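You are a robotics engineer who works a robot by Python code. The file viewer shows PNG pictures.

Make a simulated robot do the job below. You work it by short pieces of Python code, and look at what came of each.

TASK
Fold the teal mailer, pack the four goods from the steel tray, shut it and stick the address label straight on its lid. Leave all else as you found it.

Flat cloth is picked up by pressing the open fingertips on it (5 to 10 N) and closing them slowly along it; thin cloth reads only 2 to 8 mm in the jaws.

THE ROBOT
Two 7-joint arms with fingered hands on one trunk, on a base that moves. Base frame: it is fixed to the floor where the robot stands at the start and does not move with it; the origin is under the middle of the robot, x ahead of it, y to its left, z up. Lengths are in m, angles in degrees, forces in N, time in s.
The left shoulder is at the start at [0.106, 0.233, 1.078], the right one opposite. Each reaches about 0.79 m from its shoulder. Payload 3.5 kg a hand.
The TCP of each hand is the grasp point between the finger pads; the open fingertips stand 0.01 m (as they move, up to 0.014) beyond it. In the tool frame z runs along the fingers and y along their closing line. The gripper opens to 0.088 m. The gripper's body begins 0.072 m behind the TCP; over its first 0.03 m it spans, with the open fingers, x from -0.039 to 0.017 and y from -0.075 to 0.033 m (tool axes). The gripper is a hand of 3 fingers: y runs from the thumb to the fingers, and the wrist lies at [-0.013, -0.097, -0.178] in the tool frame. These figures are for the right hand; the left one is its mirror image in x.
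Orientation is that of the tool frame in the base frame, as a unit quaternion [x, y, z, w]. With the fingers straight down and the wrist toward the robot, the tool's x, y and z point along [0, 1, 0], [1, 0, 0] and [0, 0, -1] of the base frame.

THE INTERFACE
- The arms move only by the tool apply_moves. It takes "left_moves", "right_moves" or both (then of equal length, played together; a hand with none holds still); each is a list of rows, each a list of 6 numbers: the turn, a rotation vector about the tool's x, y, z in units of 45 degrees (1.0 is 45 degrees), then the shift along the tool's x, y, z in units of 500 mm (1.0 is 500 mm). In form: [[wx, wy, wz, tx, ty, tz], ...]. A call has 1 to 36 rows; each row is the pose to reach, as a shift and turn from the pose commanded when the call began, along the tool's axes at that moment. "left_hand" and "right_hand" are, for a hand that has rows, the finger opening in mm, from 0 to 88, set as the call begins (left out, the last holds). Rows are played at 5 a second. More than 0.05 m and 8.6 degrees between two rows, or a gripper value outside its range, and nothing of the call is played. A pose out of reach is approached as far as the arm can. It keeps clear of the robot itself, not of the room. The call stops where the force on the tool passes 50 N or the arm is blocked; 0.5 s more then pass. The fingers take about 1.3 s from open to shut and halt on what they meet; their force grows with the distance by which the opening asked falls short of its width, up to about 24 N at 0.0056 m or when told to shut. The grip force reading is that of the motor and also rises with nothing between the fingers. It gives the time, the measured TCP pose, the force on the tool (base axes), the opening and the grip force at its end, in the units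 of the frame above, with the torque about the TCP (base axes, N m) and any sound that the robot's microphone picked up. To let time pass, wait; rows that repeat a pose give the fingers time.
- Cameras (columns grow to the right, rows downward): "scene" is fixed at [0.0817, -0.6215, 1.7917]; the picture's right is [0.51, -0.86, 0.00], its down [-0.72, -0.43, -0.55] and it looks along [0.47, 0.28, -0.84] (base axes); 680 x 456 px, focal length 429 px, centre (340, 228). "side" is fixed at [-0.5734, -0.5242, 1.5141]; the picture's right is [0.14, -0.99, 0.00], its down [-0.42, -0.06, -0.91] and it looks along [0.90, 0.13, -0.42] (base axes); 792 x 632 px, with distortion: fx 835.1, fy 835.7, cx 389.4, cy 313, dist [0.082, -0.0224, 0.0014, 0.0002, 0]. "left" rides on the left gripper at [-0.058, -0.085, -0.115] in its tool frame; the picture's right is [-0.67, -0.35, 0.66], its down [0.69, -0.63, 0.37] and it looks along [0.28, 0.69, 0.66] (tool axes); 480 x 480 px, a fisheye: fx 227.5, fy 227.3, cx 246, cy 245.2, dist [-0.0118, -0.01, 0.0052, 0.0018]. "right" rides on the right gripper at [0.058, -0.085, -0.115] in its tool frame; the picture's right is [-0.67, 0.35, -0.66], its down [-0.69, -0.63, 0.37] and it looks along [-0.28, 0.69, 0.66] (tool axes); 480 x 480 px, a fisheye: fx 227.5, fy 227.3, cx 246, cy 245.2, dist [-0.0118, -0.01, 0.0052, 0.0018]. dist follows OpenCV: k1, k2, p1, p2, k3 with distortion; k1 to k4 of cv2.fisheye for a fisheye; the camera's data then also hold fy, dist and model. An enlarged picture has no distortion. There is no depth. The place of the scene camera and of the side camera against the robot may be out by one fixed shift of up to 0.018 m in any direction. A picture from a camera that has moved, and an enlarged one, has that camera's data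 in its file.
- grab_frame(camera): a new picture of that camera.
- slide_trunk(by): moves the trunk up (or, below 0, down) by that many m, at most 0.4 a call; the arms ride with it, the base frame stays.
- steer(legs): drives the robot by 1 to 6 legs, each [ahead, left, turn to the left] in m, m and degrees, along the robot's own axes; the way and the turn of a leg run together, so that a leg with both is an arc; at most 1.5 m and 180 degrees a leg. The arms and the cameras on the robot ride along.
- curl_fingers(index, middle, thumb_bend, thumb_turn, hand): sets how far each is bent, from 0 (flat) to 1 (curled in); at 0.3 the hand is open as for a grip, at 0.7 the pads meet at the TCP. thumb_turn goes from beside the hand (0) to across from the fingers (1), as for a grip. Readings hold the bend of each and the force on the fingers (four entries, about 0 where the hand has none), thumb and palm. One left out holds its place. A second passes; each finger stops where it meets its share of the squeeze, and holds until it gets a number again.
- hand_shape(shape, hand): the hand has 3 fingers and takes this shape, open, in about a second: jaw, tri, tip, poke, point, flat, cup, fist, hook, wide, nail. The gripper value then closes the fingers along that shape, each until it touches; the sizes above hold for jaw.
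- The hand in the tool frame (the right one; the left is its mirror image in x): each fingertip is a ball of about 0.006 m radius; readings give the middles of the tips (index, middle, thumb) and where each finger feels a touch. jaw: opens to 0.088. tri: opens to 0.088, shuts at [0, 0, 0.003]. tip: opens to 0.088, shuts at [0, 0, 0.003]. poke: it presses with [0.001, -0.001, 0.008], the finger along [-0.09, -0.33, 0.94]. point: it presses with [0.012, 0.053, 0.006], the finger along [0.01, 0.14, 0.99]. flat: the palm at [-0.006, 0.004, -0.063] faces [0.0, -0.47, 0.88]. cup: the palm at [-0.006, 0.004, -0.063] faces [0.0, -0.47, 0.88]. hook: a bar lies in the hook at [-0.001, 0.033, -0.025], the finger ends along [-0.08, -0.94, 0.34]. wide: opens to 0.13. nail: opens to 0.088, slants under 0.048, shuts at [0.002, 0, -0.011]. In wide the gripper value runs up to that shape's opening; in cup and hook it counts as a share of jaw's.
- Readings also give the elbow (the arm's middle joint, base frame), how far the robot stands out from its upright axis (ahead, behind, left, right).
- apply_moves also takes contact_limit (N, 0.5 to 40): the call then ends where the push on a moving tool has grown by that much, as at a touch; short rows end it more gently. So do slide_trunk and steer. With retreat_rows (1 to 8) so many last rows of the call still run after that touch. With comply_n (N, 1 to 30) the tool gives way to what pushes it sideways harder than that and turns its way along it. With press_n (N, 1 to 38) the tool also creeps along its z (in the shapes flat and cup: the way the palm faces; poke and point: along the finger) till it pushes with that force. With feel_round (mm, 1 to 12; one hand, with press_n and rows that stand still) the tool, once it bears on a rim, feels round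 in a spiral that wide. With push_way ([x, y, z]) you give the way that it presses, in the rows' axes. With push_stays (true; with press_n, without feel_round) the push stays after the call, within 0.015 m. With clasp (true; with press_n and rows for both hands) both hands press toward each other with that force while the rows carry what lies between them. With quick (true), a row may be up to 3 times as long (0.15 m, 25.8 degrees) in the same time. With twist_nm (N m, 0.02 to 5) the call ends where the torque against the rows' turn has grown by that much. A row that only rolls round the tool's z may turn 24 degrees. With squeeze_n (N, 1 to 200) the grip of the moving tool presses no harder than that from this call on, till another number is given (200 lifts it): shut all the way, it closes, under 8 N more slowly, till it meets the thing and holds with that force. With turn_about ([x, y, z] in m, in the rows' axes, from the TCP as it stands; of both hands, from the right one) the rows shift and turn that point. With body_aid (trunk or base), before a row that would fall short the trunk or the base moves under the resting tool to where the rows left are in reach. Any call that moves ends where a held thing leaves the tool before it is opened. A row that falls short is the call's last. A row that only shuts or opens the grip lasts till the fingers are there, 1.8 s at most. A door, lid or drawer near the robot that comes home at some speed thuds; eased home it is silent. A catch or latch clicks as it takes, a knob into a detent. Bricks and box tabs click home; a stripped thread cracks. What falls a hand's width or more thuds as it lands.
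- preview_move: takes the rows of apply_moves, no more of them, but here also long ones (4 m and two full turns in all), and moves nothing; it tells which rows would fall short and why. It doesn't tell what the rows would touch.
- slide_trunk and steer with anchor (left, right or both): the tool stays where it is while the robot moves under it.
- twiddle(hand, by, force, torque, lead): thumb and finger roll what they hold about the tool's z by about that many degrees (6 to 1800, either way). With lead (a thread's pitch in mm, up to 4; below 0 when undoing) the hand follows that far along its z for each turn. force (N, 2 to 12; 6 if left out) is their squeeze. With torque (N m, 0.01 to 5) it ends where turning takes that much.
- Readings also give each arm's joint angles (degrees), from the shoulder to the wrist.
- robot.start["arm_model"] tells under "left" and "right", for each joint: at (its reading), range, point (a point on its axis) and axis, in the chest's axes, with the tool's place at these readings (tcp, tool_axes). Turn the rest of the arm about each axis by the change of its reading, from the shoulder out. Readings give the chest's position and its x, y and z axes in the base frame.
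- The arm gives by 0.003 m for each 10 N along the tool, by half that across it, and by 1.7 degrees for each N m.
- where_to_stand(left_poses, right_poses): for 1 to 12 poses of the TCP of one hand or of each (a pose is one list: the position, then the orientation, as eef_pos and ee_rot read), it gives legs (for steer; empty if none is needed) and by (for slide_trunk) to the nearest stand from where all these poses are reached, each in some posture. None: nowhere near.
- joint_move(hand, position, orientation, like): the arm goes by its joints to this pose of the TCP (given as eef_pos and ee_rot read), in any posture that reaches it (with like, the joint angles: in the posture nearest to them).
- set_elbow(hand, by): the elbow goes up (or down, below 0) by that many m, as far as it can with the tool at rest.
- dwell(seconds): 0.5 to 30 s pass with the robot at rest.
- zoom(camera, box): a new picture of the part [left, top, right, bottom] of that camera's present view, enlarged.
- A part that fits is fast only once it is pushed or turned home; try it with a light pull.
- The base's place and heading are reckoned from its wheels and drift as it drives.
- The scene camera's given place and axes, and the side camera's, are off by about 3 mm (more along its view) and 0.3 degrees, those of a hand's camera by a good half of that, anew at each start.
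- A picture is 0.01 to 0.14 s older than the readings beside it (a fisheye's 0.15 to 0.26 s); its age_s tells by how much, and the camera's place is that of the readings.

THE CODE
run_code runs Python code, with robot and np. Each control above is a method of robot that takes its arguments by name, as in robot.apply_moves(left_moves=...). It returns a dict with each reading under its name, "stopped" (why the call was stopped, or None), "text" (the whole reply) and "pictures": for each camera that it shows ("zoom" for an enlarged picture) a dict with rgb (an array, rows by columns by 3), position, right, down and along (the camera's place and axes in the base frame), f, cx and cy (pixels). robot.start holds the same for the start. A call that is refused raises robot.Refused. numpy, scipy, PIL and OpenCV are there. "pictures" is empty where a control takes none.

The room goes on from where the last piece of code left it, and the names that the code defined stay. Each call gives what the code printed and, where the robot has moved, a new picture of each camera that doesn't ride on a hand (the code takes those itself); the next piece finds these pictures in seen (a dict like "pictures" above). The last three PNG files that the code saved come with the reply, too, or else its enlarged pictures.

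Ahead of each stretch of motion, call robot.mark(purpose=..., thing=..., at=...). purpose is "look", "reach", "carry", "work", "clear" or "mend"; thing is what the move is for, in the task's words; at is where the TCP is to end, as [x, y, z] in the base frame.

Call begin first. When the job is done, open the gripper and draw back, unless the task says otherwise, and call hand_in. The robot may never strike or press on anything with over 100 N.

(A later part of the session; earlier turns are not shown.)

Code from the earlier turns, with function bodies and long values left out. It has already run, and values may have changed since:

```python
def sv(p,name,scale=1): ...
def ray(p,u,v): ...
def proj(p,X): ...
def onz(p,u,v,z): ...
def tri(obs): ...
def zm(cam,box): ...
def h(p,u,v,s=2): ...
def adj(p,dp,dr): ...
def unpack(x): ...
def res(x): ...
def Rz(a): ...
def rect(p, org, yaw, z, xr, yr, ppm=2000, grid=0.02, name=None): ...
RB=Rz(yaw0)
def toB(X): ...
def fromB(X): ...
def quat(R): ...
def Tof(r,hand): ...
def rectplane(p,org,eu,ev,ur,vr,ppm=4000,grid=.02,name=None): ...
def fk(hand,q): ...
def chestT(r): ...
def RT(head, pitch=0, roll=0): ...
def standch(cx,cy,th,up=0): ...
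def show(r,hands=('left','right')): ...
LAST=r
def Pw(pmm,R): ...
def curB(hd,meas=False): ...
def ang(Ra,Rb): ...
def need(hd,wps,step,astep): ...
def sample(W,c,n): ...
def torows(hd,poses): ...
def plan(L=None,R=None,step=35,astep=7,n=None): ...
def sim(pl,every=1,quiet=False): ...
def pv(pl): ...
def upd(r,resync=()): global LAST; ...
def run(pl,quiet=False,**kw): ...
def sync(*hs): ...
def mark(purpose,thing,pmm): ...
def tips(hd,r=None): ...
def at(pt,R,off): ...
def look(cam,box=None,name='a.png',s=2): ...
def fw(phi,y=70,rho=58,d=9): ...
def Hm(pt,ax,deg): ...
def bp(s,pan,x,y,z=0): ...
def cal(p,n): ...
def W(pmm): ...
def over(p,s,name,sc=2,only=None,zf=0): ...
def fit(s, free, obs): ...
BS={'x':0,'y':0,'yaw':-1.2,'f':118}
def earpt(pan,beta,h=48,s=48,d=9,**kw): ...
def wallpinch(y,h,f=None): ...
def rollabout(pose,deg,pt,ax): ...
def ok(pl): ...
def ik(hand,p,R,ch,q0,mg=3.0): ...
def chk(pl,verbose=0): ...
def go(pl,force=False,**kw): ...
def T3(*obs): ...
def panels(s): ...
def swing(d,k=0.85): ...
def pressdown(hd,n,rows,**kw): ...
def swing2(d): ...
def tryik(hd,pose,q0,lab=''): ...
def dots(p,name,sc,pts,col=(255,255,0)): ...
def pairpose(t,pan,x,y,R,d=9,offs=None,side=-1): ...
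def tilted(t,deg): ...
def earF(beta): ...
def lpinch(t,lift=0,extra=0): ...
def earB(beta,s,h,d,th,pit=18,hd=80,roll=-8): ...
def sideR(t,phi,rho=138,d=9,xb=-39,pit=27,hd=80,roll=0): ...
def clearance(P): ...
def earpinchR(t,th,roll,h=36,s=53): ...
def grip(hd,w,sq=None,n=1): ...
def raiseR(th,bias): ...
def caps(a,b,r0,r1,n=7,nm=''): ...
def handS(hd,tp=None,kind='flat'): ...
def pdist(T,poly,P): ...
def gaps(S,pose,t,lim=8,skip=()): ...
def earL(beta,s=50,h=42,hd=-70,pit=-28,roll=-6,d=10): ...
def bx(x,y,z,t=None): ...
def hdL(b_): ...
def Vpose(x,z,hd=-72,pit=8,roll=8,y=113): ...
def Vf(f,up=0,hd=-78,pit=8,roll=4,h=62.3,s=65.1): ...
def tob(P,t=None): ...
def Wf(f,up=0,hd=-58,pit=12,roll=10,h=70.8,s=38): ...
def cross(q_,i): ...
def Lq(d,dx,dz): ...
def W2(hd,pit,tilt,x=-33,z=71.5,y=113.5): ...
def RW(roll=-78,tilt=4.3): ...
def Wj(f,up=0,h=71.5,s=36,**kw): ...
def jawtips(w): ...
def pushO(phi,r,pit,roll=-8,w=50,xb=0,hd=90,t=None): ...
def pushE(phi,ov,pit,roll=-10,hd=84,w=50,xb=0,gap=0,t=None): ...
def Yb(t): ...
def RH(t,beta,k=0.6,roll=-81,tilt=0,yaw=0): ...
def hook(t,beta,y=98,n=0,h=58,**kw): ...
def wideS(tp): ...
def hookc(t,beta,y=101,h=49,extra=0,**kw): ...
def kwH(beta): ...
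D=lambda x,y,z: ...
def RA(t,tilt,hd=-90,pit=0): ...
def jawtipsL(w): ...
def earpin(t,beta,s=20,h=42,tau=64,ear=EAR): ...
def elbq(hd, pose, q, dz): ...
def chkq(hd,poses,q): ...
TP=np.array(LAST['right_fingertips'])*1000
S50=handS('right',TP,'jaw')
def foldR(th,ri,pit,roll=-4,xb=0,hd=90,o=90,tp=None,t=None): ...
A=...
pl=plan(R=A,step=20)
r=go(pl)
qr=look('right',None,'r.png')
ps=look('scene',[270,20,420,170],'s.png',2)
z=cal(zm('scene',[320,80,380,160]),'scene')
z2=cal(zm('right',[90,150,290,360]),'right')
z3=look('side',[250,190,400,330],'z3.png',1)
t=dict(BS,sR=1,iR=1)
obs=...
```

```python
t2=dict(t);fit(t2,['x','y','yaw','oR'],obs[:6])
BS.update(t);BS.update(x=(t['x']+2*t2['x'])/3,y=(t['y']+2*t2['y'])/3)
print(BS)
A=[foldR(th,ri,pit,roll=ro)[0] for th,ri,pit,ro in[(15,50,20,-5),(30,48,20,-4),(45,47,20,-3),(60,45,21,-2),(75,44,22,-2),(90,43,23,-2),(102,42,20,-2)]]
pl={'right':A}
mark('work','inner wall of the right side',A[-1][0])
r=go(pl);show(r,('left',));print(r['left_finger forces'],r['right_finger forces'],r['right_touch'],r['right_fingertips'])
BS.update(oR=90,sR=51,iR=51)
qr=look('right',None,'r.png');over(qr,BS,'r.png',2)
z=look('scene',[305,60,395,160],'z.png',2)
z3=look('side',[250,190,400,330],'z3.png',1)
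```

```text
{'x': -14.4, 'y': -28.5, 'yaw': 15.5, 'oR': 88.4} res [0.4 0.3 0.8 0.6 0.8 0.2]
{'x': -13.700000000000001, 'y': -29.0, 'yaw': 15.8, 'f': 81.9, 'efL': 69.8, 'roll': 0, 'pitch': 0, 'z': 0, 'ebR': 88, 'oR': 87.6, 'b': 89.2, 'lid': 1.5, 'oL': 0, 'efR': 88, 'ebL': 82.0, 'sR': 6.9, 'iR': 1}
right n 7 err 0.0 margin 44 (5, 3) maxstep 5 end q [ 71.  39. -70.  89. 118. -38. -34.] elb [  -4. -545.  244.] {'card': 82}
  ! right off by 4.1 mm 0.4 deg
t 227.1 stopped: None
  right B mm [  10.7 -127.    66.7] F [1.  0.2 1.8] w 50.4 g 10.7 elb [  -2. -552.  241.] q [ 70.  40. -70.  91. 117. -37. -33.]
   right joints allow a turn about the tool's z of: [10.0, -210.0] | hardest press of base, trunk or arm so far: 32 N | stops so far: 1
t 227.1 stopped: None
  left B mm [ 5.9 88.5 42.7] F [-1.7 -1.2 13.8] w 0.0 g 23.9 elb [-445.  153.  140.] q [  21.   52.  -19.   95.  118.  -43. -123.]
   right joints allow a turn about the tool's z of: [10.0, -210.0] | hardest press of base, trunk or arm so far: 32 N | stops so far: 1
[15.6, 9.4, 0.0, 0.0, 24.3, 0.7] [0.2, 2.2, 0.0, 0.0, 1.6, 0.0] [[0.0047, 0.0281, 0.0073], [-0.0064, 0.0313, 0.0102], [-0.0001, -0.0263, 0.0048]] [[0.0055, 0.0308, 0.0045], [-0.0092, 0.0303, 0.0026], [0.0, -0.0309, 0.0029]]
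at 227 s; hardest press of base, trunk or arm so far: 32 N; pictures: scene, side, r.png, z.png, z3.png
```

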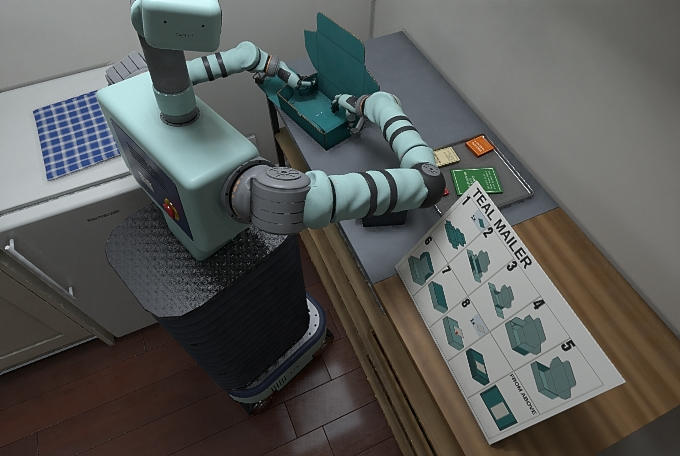

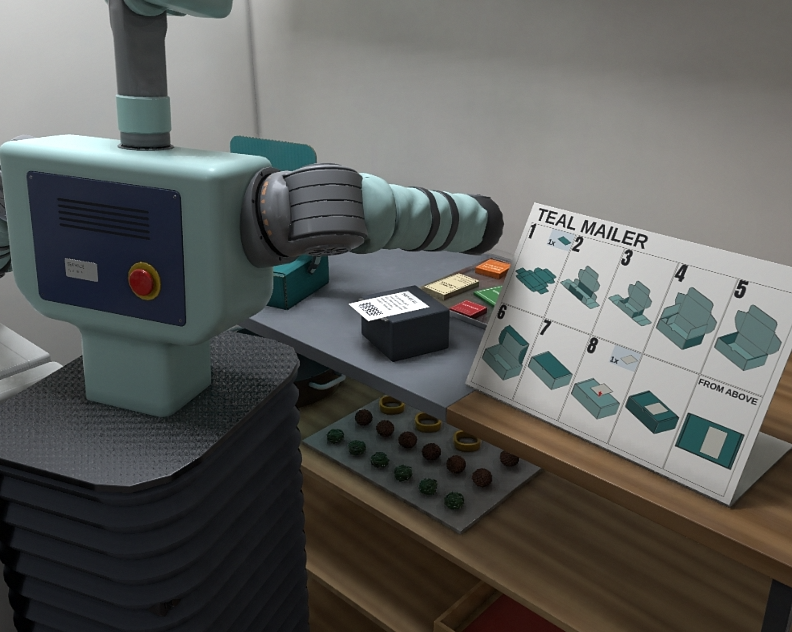

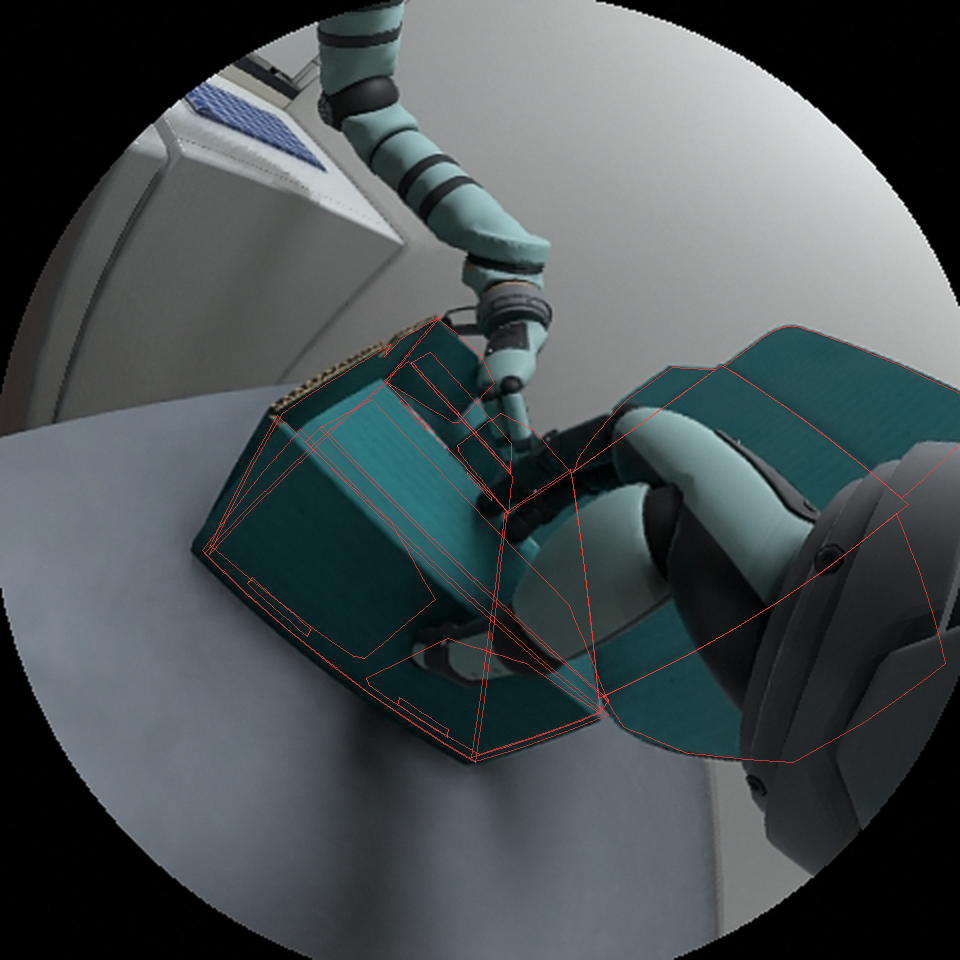

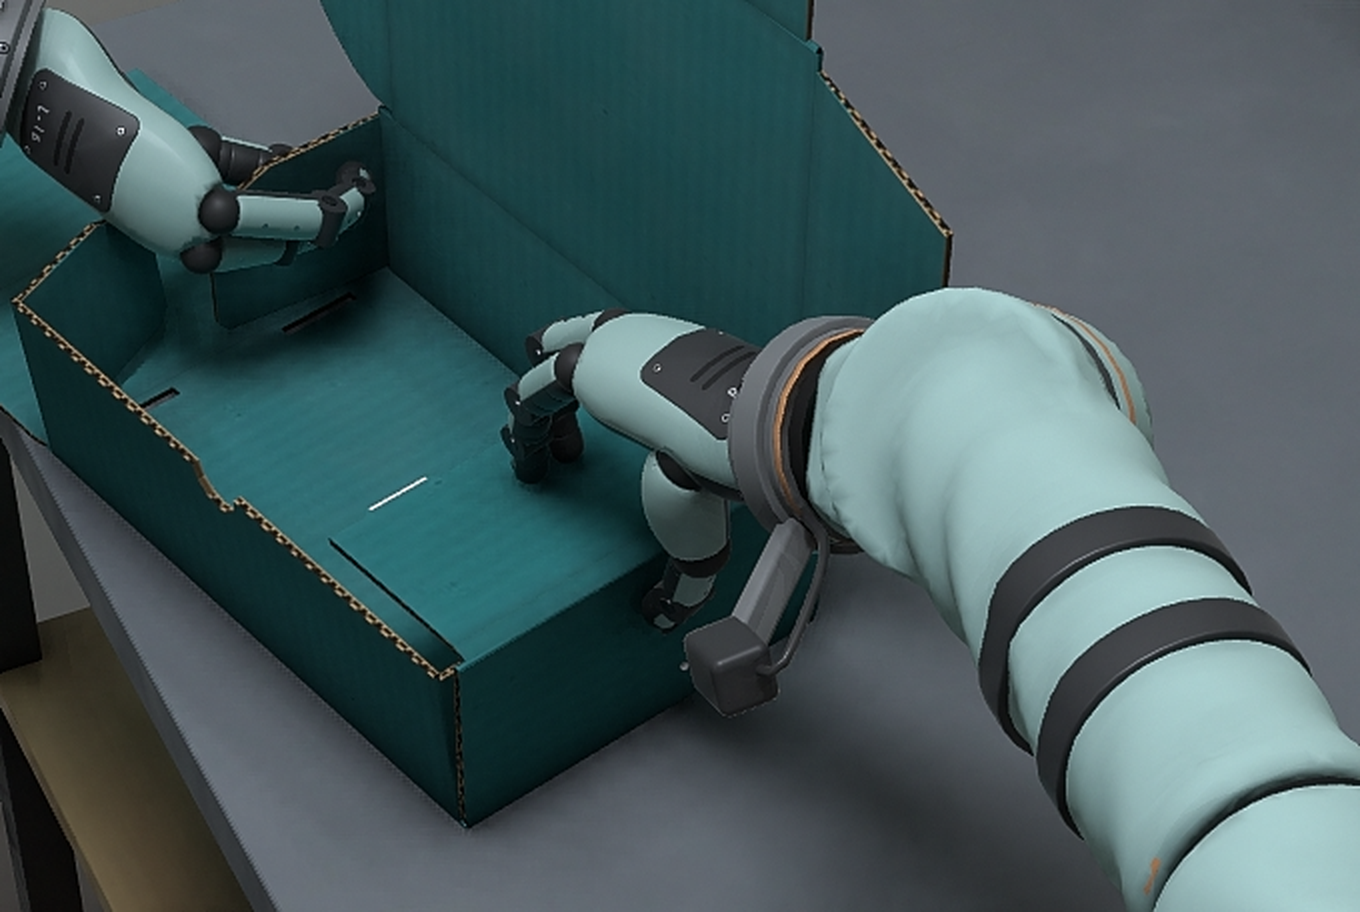

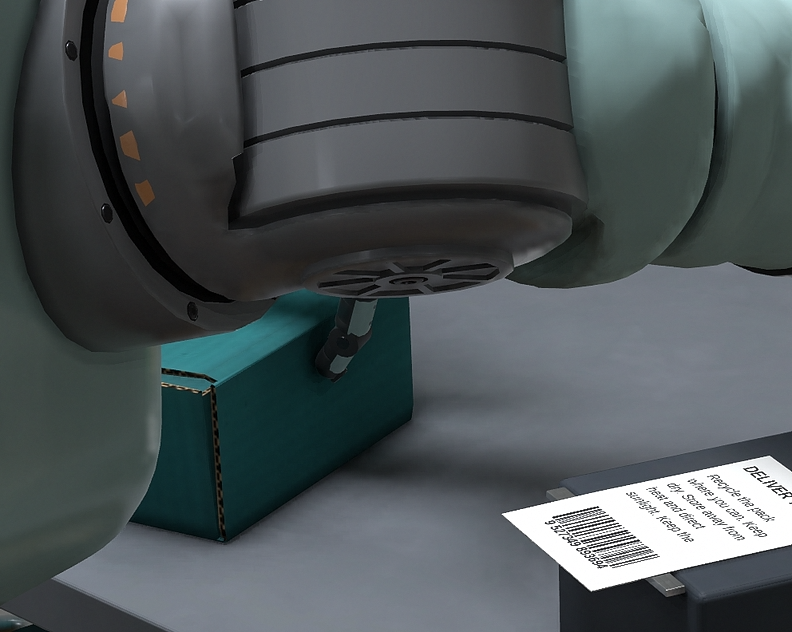

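```python
t2=dict(BS)
fit(t2,['x','y','yaw','oR','f'],[(qr,2,'oR',-76,-115.5,-3,193,549),(qr,2,'oR',75.5,-115.5,-3,468,765),(qr,2,'oR',-76,-186.5,-3,283,432),(qr,2,'f',-144.5,-113,-1.5,272,413),(qr,2,'f',-144.5,113,-1.5,438,317),(qr,2,'b',142.5,113,0,572,470),(qr,2,'b',142.5,-113,-1.5,603,712)])
print([tob(x,t2).round(1) for x in tips('right')])
BS.update(t2)
def pinchR(w,z,pit,uth=123.0,t=None,roll=-2):
    t=t or BS;R=RT(t['yaw']+90,pit,roll);u=uth-(w/2+6)*np.cos(np.radians(pit))+3*np.sin(np.radians(pit))
    return (bx(-1,-u,z,t),R)
A=[pinchR(43,59,16),pinchR(29,48,9),pinchR(16,41,4),pinchR(9,38,2),pinchR(9,38,2),pinchR(9,38,2),pinchR(9,38,2)]
print(tob(curB('right')[0]).round(1),[tob(a[0]).round(1) for a in A[:4]])
chk({'right':A})
```

```text
{'x': -14.9, 'y': -30.1, 'yaw': 15.3, 'oR': 87.3, 'f': 82.8} res [0.6 1.8 0.1 2.  1.9 1.2 1.9]
[array([ -6.5, -69.7,  73.1]), array([  8.2, -70.9,  75.1]), array([  -0.6, -128.1,   53.2])]
[  0.4 -97.   68.9] [array([ -1. , -97.4,  59. ]), array([  -1. , -103.2,   48. ]), array([  -1. , -109.2,   41. ]), array([  -1. , -112.6,   38. ])]
right n 7 err 0.0 margin 50 (5, 0) maxstep 7 end q [ 81.  37. -82.  87. 110. -45. -16.] elb [   3. -511.  286.] {'card': 95}
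at 227 s; hardest press of base, trunk or arm so far: 32 N; pictures: none, as the robot has not moved
```

```python
A=[pinchR(43,59,16,124.5),pinchR(29,48,9,124),pinchR(16,41,4,123.5)]+[pinchR(9,38,2,123)]*5
mark('work','inner wall of the right side',A[-1][0])
r=run({'right':A},right_hand=0,squeeze_n=16);show(r,('left',));print(r['left_finger forces'],r['right_finger forces'],r['right_touch'],r['right_fingertips'])
BS.update(oR=90,sR=90,iR=90)
z=look('scene',[305,60,395,160],'z.png',2)
z3=look('side',[250,190,400,330],'z3.png',1)
ql=look('left',[60,60,280,280],'l.png')
```

```text
! right off by 4.1 mm 0.3 deg
t 228.8 stopped: None
  right B mm [  13.9 -141.3   41.4] F [-1.  -0.5  7.5] w 18.3 g 16.1 elb [   9. -511.  295.] q [ 82.  38. -84.  89. 110. -44. -16.]
   right joints allow a turn about the tool's z of: [10.0, -100.0] | hardest press of base, trunk or arm so far: 32 N | stops so far: 1
t 228.8 stopped: None
  left B mm [ 5.7 88.4 42.5] F [-0.4 -1.  14.5] w 0.0 g 24.0 elb [-446.  155.  139.] q [  21.   52.  -19.   95.  118.  -43. -123.]
   right joints allow a turn about the tool's z of: [10.0, -100.0] | hardest press of base, trunk or arm so far: 32 N | stops so far: 1
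[15.5, 9.2, 0.0, 0.0, 24.4, 0.8] [7.6, 4.5, 0.0, 0.0, 11.7, 0.0] [[0.004, 0.0104, 0.0027], [-0.0091, 0.0094, 0.0029], [0.0005, -0.0086, 0.002]] [[0.0029, 0.0132, 0.0025], [-0.0077, 0.0129, 0.0019], [0.0012, -0.0111, 0.0009]]
at 229 s; hardest press of base, trunk or arm so far: 32 N; pictures: scene, side, z.png, z3.png, l.png
```

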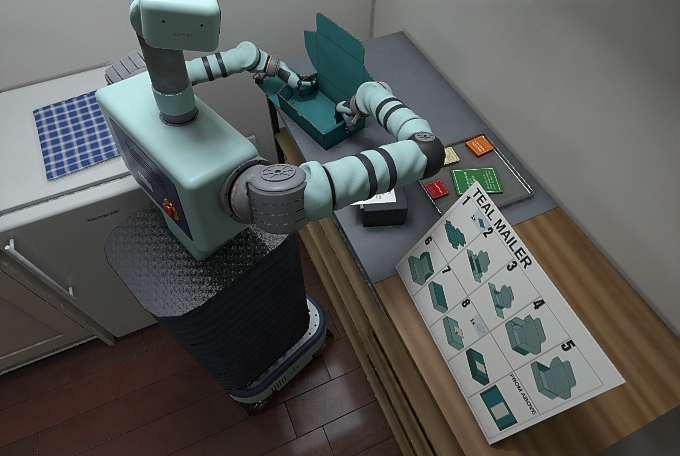

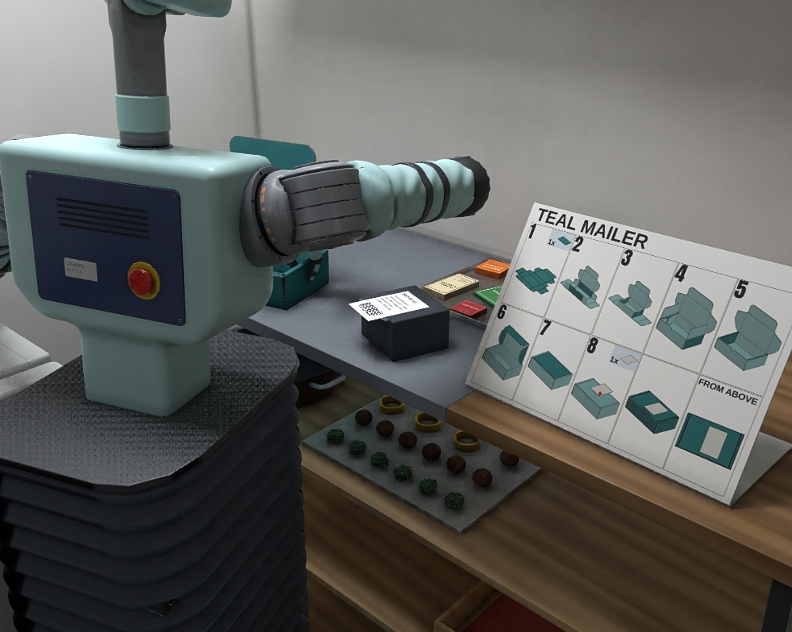

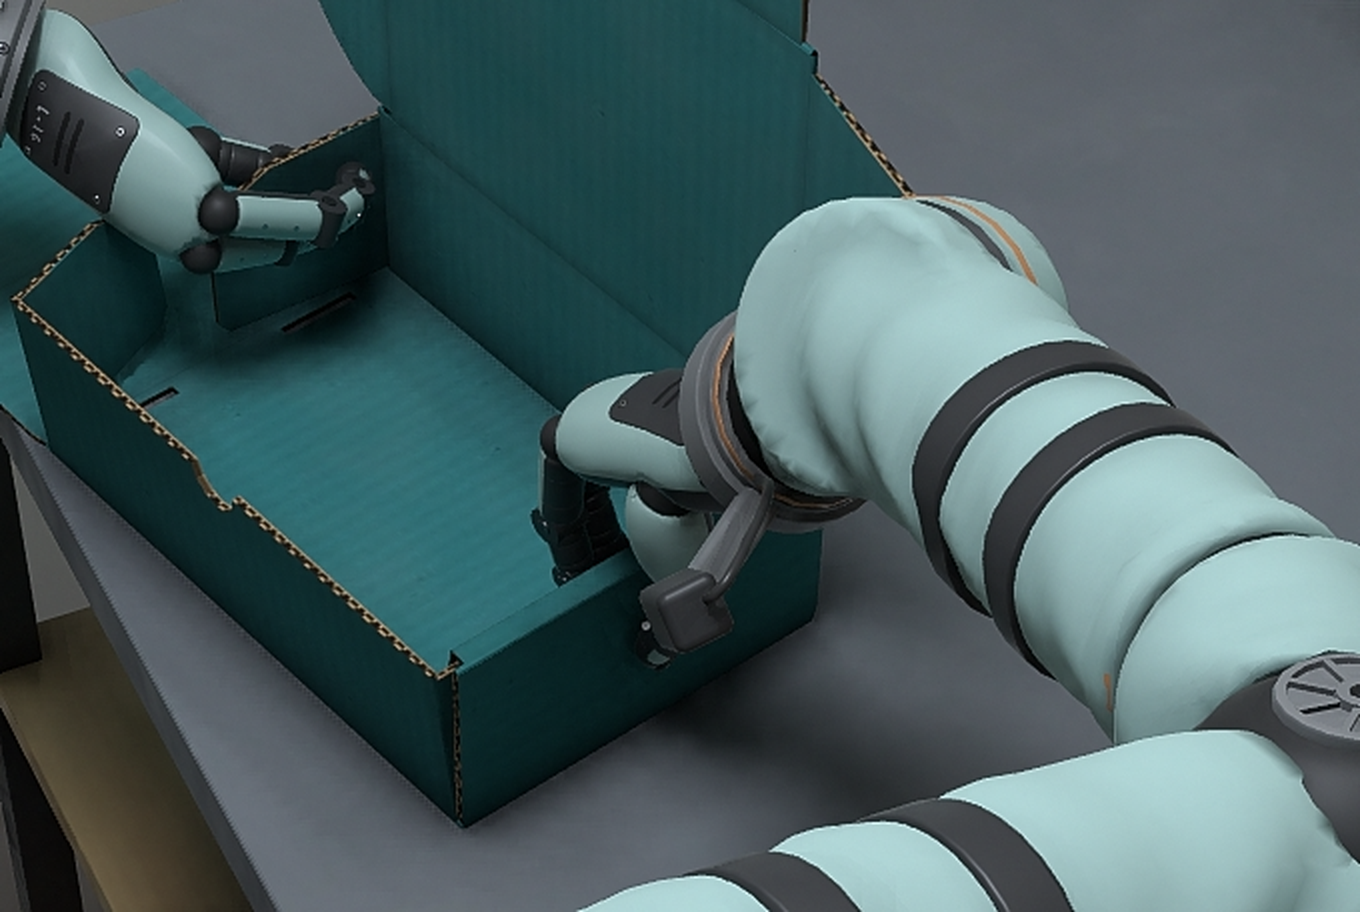

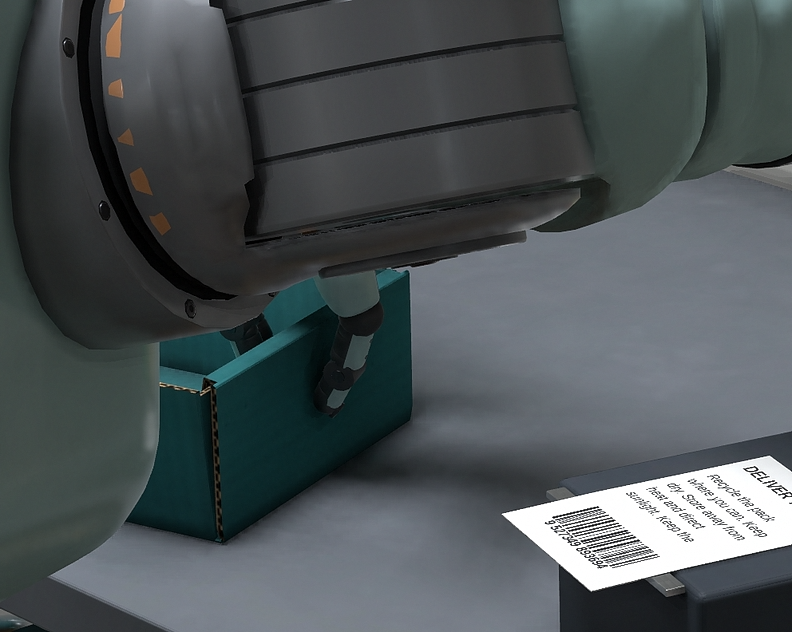

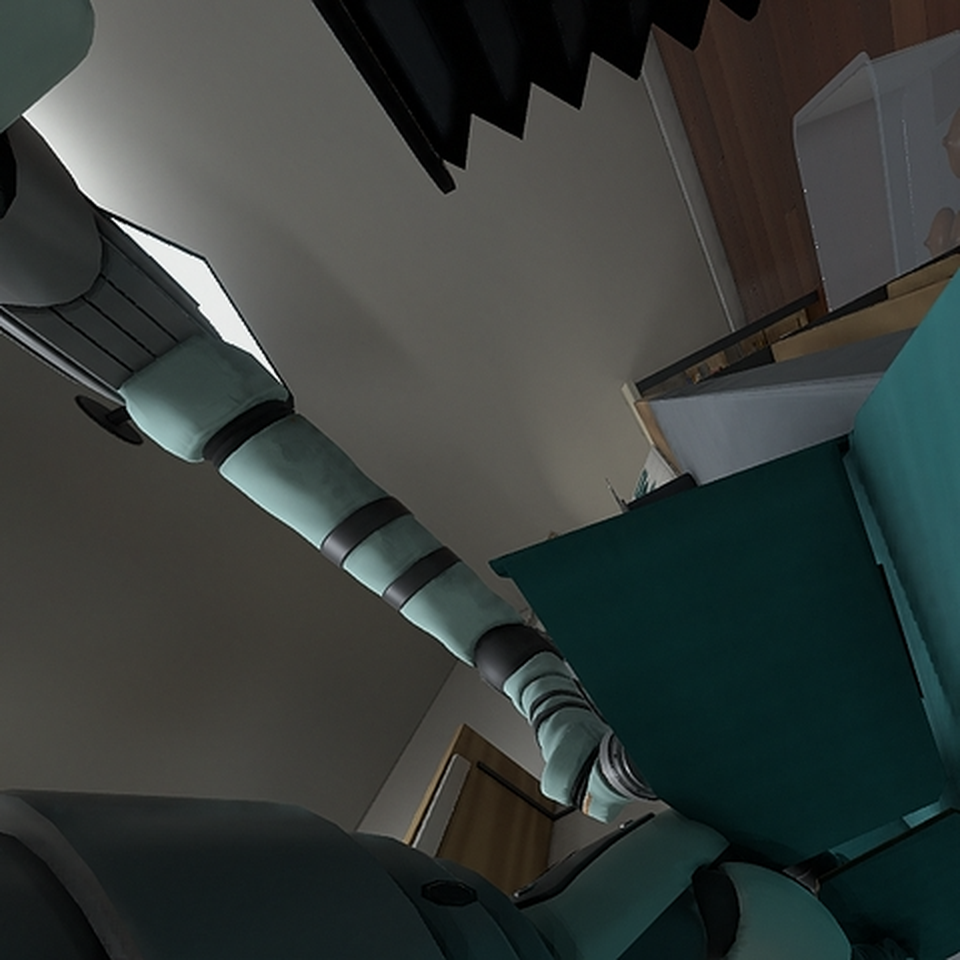

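```python
c=curB('right')
r=run({'right':[(c[0]+[0,0,4],c[1])]*5},right_hand=0,squeeze_n=40);show(r,('left',));print(r['right_finger forces'],r['right_touch'],r['right_fingertips'])
z=look('scene',[325,105,365,150],'z.png',2)
z3=look('side',[270,245,340,315],'z3.png',1)
qr=look('right',None,'r.png')
```

```text
! right off by 3.1 mm 0.2 deg
t 230.2 stopped: None
  right B mm [  13.8 -141.5   40.1] F [-0.7 -3.6  0.2] w 10.8 g 24.0 elb [   8. -517.  295.] q [ 82.  38. -84.  89. 110. -44. -15.]
   right joints allow a turn about the tool's z of: [10.0, -110.0] | hardest press of base, trunk or arm so far: 32 N | stops so far: 1
t 230.2 stopped: None
  left B mm [ 6.1 88.7 42.6] F [-1.6  0.7 13.2] w 0.0 g 24.1 elb [-446.  155.  141.] q [  21.   52.  -19.   95.  118.  -43. -123.]
   right joints allow a turn about the tool's z of: [10.0, -110.0] | hardest press of base, trunk or arm so far: 32 N | stops so far: 1
[9.9, 5.6, 0.1, 0.1, 18.2, 0.1] [[0.002, 0.005, 0.001], [-0.0096, 0.0052, 0.0014], [0.0006, -0.0047, 0.0013]] [[0.0034, 0.0076, -0.0002], [-0.0096, 0.0079, 0.0011], [0.0012, -0.0085, 0.0004]]
at 230 s; hardest press of base, trunk or arm so far: 32 N; pictures: scene, side, z.png, z3.png, r.png
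```

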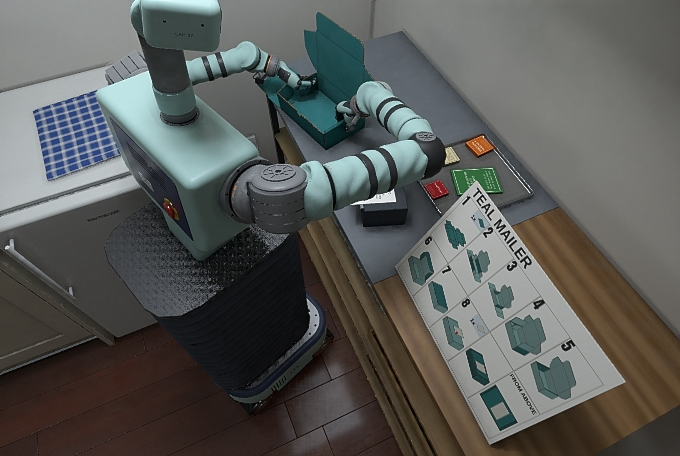

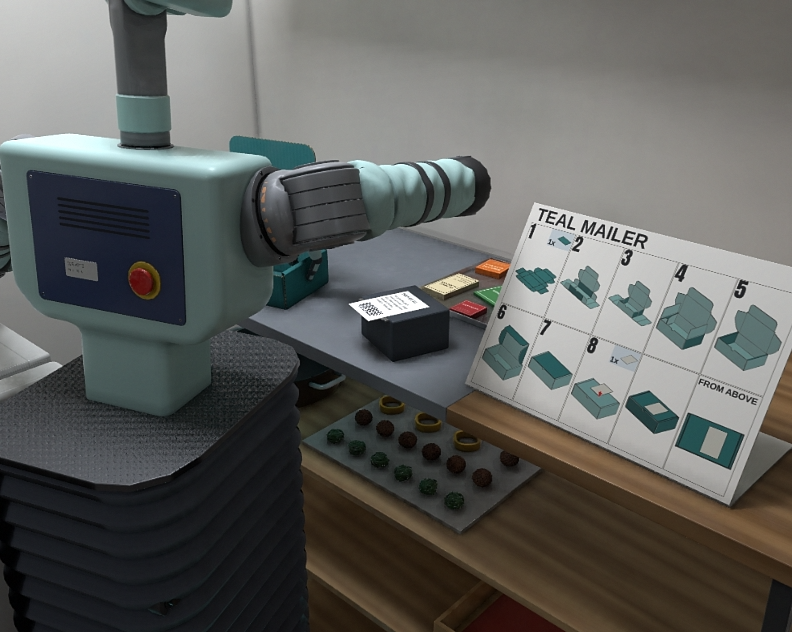

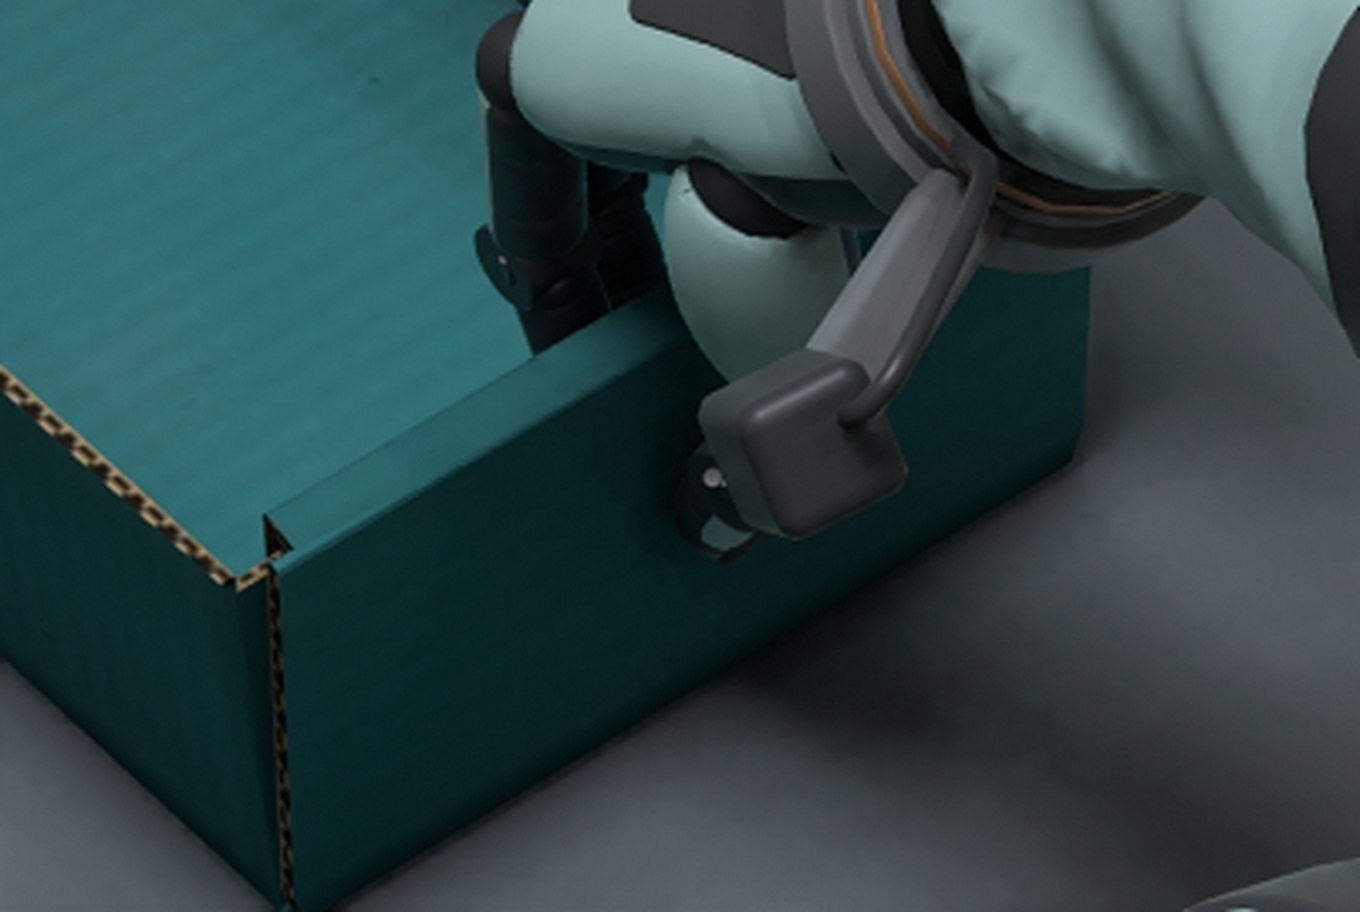

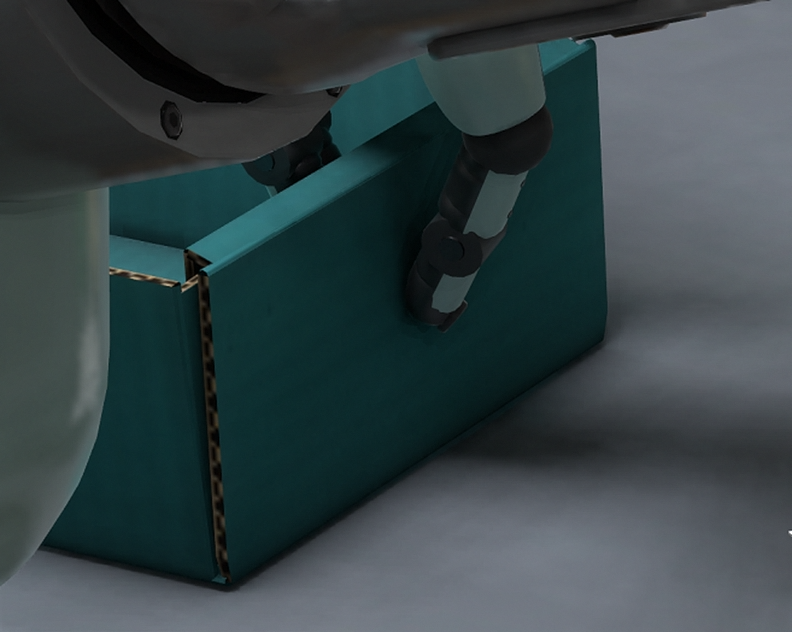

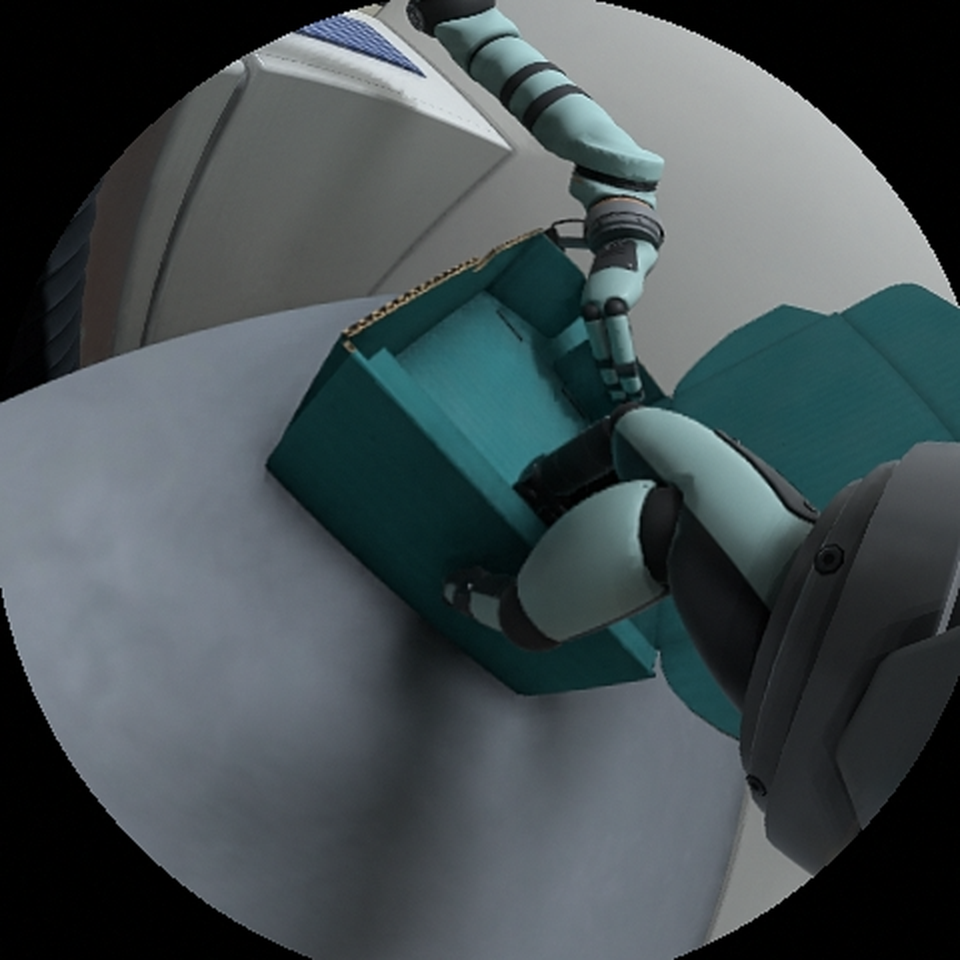

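```python
c=curB('right');m=curB('right',True);Xb=Rz(np.radians(BS['yaw']))@np.array([1.,0,0])
piv=c[0]+c[1]@np.array([0,-5,1.])
A=[rollabout((c[0]+[0,0,-dz],c[1]),-a,piv+[0,0,-dz],Xb) for a,dz in[(4,1),(8,2),(12,3),(16,3),(16,3),(16,3)]]
print(A[-1][1][:,1],tob(A[-1][0]))
r=go({'right':A});show(r,('left',));print(r['right_finger forces'],r['right_touch'],r['right_fingertips'])
z=look('scene',[325,105,365,150],'z.png',2)
z3=look('side',[270,245,340,315],'z3.png',1)
```

```text
[-0.256   0.9359 -0.2419] [  -1.     -112.4799   37.5868]
right n 6 err 0.0 margin 50 (5, 4) maxstep 3 end q [ 92.  29. -91.  81. 114. -57.  -5.] elb [   1. -457.  325.] {}
t 231.5 stopped: None
  right B mm [  13.6 -140.4   38. ] F [ 0.2 -2.2  6.2] w 10.7 g 24.0 elb [   5. -462.  326.] q [ 92.  30. -91.  83. 113. -56.  -4.]
   right joints allow a turn about the tool's z of: [140.0, -70.0] | hardest press of base, trunk or arm so far: 32 N | stops so far: 1
t 231.5 stopped: None
  left B mm [ 6.1 88.7 42.5] F [-1.6  0.6 12.9] w 0.0 g 23.8 elb [-446.  155.  141.] q [  21.   52.  -19.   95.  118.  -43. -123.]
   right joints allow a turn about the tool's z of: [140.0, -70.0] | hardest press of base, trunk or arm so far: 32 N | stops so far: 1
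[11.3, 6.8, 0.0, 0.0, 20.3, 0.0] [[0.0042, 0.004, 0.0022], [-0.0117, 0.0034, 0.0034], [0.0, -0.0059, 0.0018]] [[0.0048, 0.0061, 0.0011], [-0.0096, 0.0073, 0.0011], [-0.0003, -0.0096, 0.0011]]
at 232 s; hardest press of base, trunk or arm so far: 32 N; pictures: scene, side, z.png, z3.png
```

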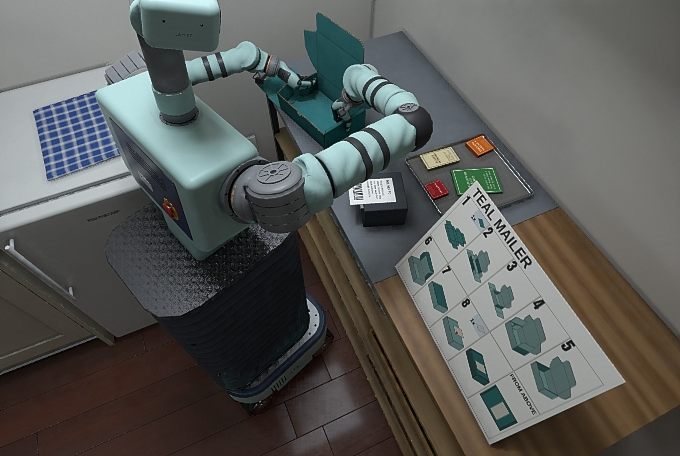

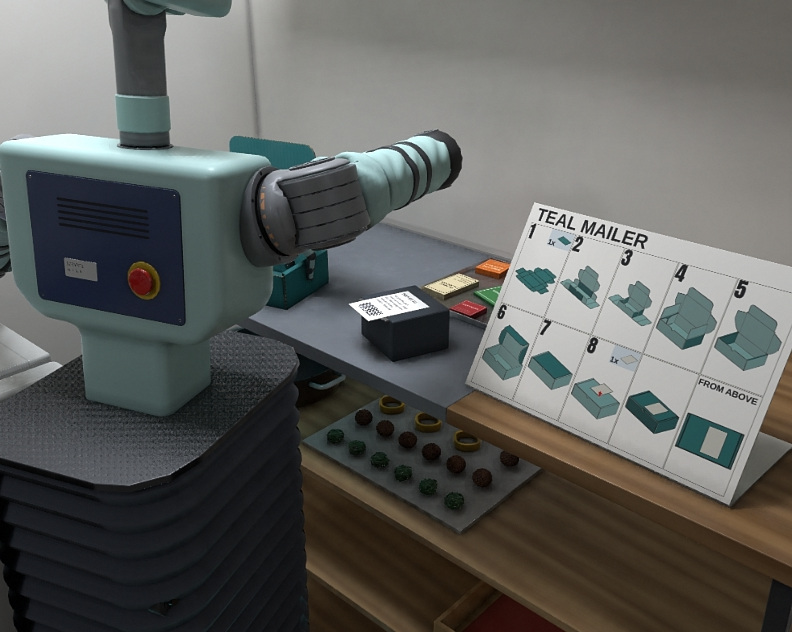

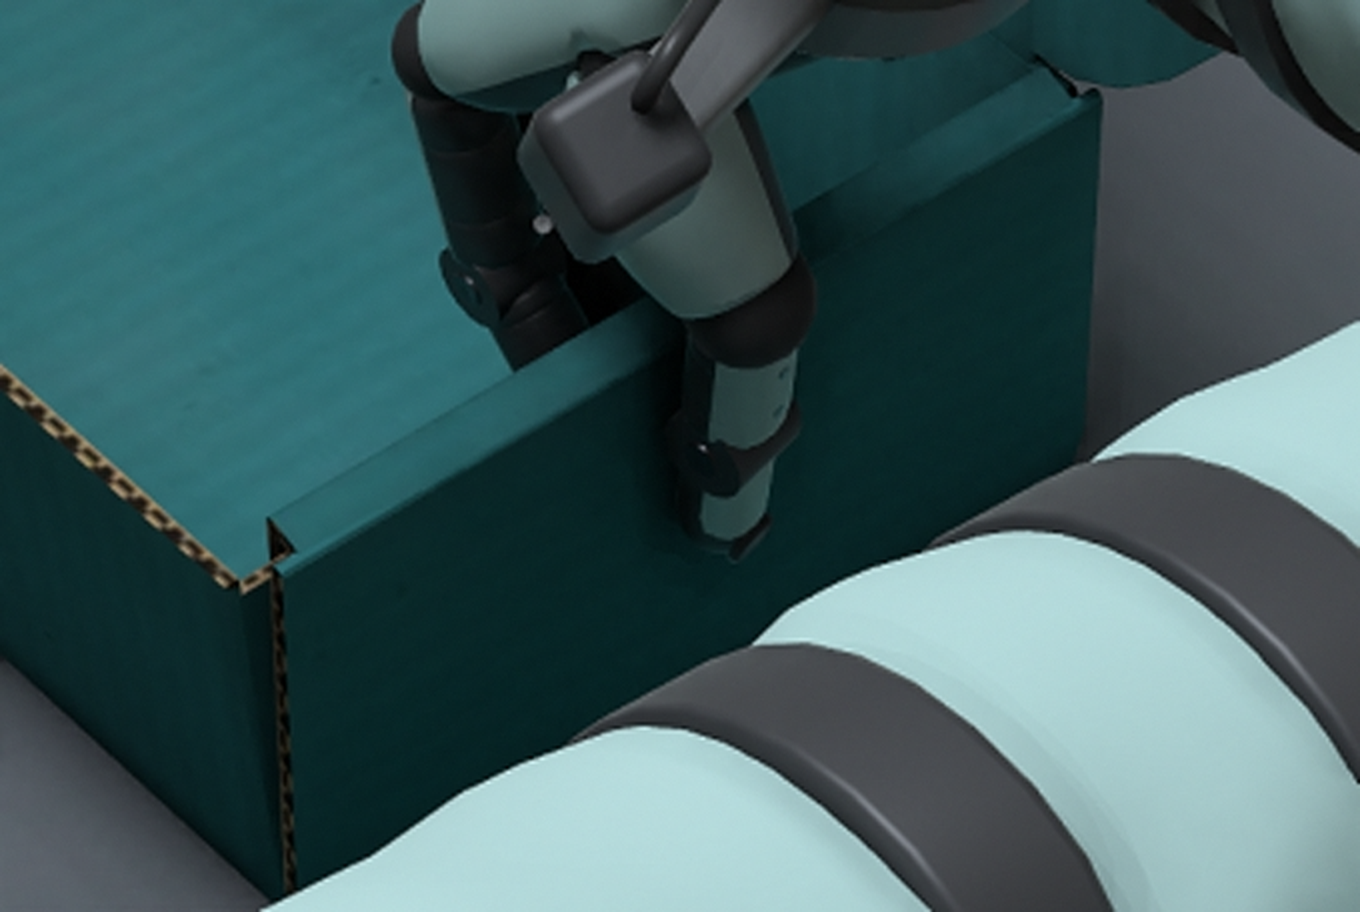

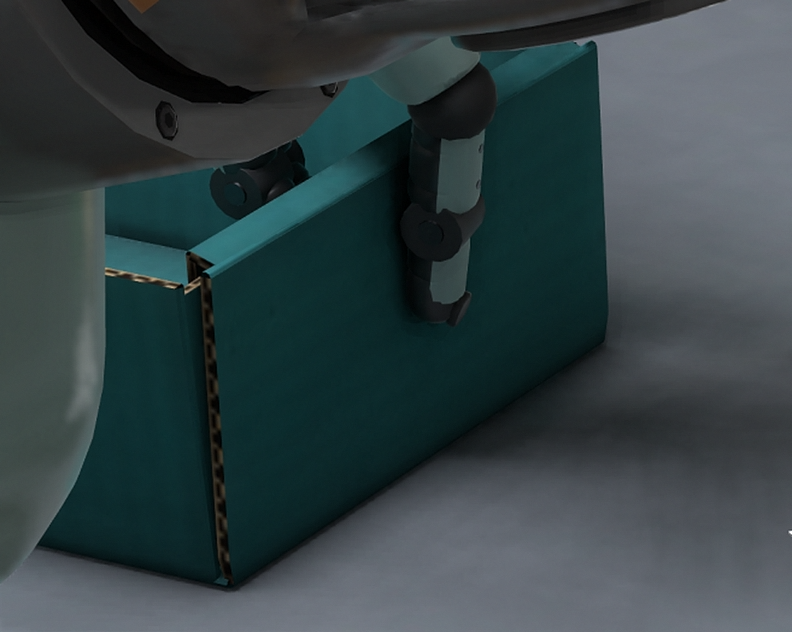

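```python
print(RB.T@np.array(LAST['right_ft_torque']))
lo=(bx(-1,-112.5,19),RT(BS['yaw']+90,3,-2))
c=curB('right')
pl=plan(R=[lo],n=4);pl['right']=[(c[0]+[0,0,2],c[1])]+pl['right']
mark('work','inner wall of the right side',lo[0])
r=go(pl,right_hand=19);print(r['right_finger forces'])
r=grip('right',0,40,n=2);show(r);print(r['right_touch'],r['right_fingertips'])
z=look('scene',[325,105,365,150],'z.png',2)
z3=look('side',[270,245,340,315],'z3.png',1)
```

```text
[0.036  0.0007 0.02  ]
right n 5 err 0.0 margin 50 (5, 0) maxstep 5 end q [ 79.  36. -83.  85. 110. -43. -19.] elb [   2. -511.  274.] {'card': 116}
t 232.9 stopped: None
  right B mm [  14.6 -141.2   18.8] F [-0.6  0.5 -0.2] w 19.0 g 0.0 elb [  12. -512.  280.] q [ 80.  37. -84.  87. 109. -41. -19.]
   right joints allow a turn about the tool's z of: [10.0, -100.0] | hardest press of base, trunk or arm so far: 32 N | stops so far: 1
[0.2, 0.0, 0.0, 0.0, 0.2, 0.1]
t 233.9 right w 9.5 [0.6, 0.7, 0.0, 0.0, 0.0, 0.0] None
t 233.9 stopped: None
  left B mm [ 6.  89.  42.4] F [-1.5 -1.  13. ] w 0.0 g 24.0 elb [-446.  155.  141.] q [  21.   52.  -19.   95.  118.  -43. -123.]
  right B mm [  13.1 -138.5   20.4] F [-0.6  0.9  0.4] w 9.5 g 16.8 elb [  12. -512.  280.] q [ 80.  37. -84.  87. 110. -41. -19.]
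   right joints allow a turn about the tool's z of: [10.0, -100.0] | hardest press of base, trunk or arm so far: 32 N | stops so far: 1
[[0.0047, 0.0014, 0.0033], [-0.009, 0.0018, 0.0031], None] [[0.0052, 0.0074, 0.0041], [-0.0092, 0.007, 0.0027], [-0.0004, -0.0157, 0.0017]]
at 234 s; hardest press of base, trunk or arm so far: 32 N; pictures: scene, side, z.png, z3.png
```

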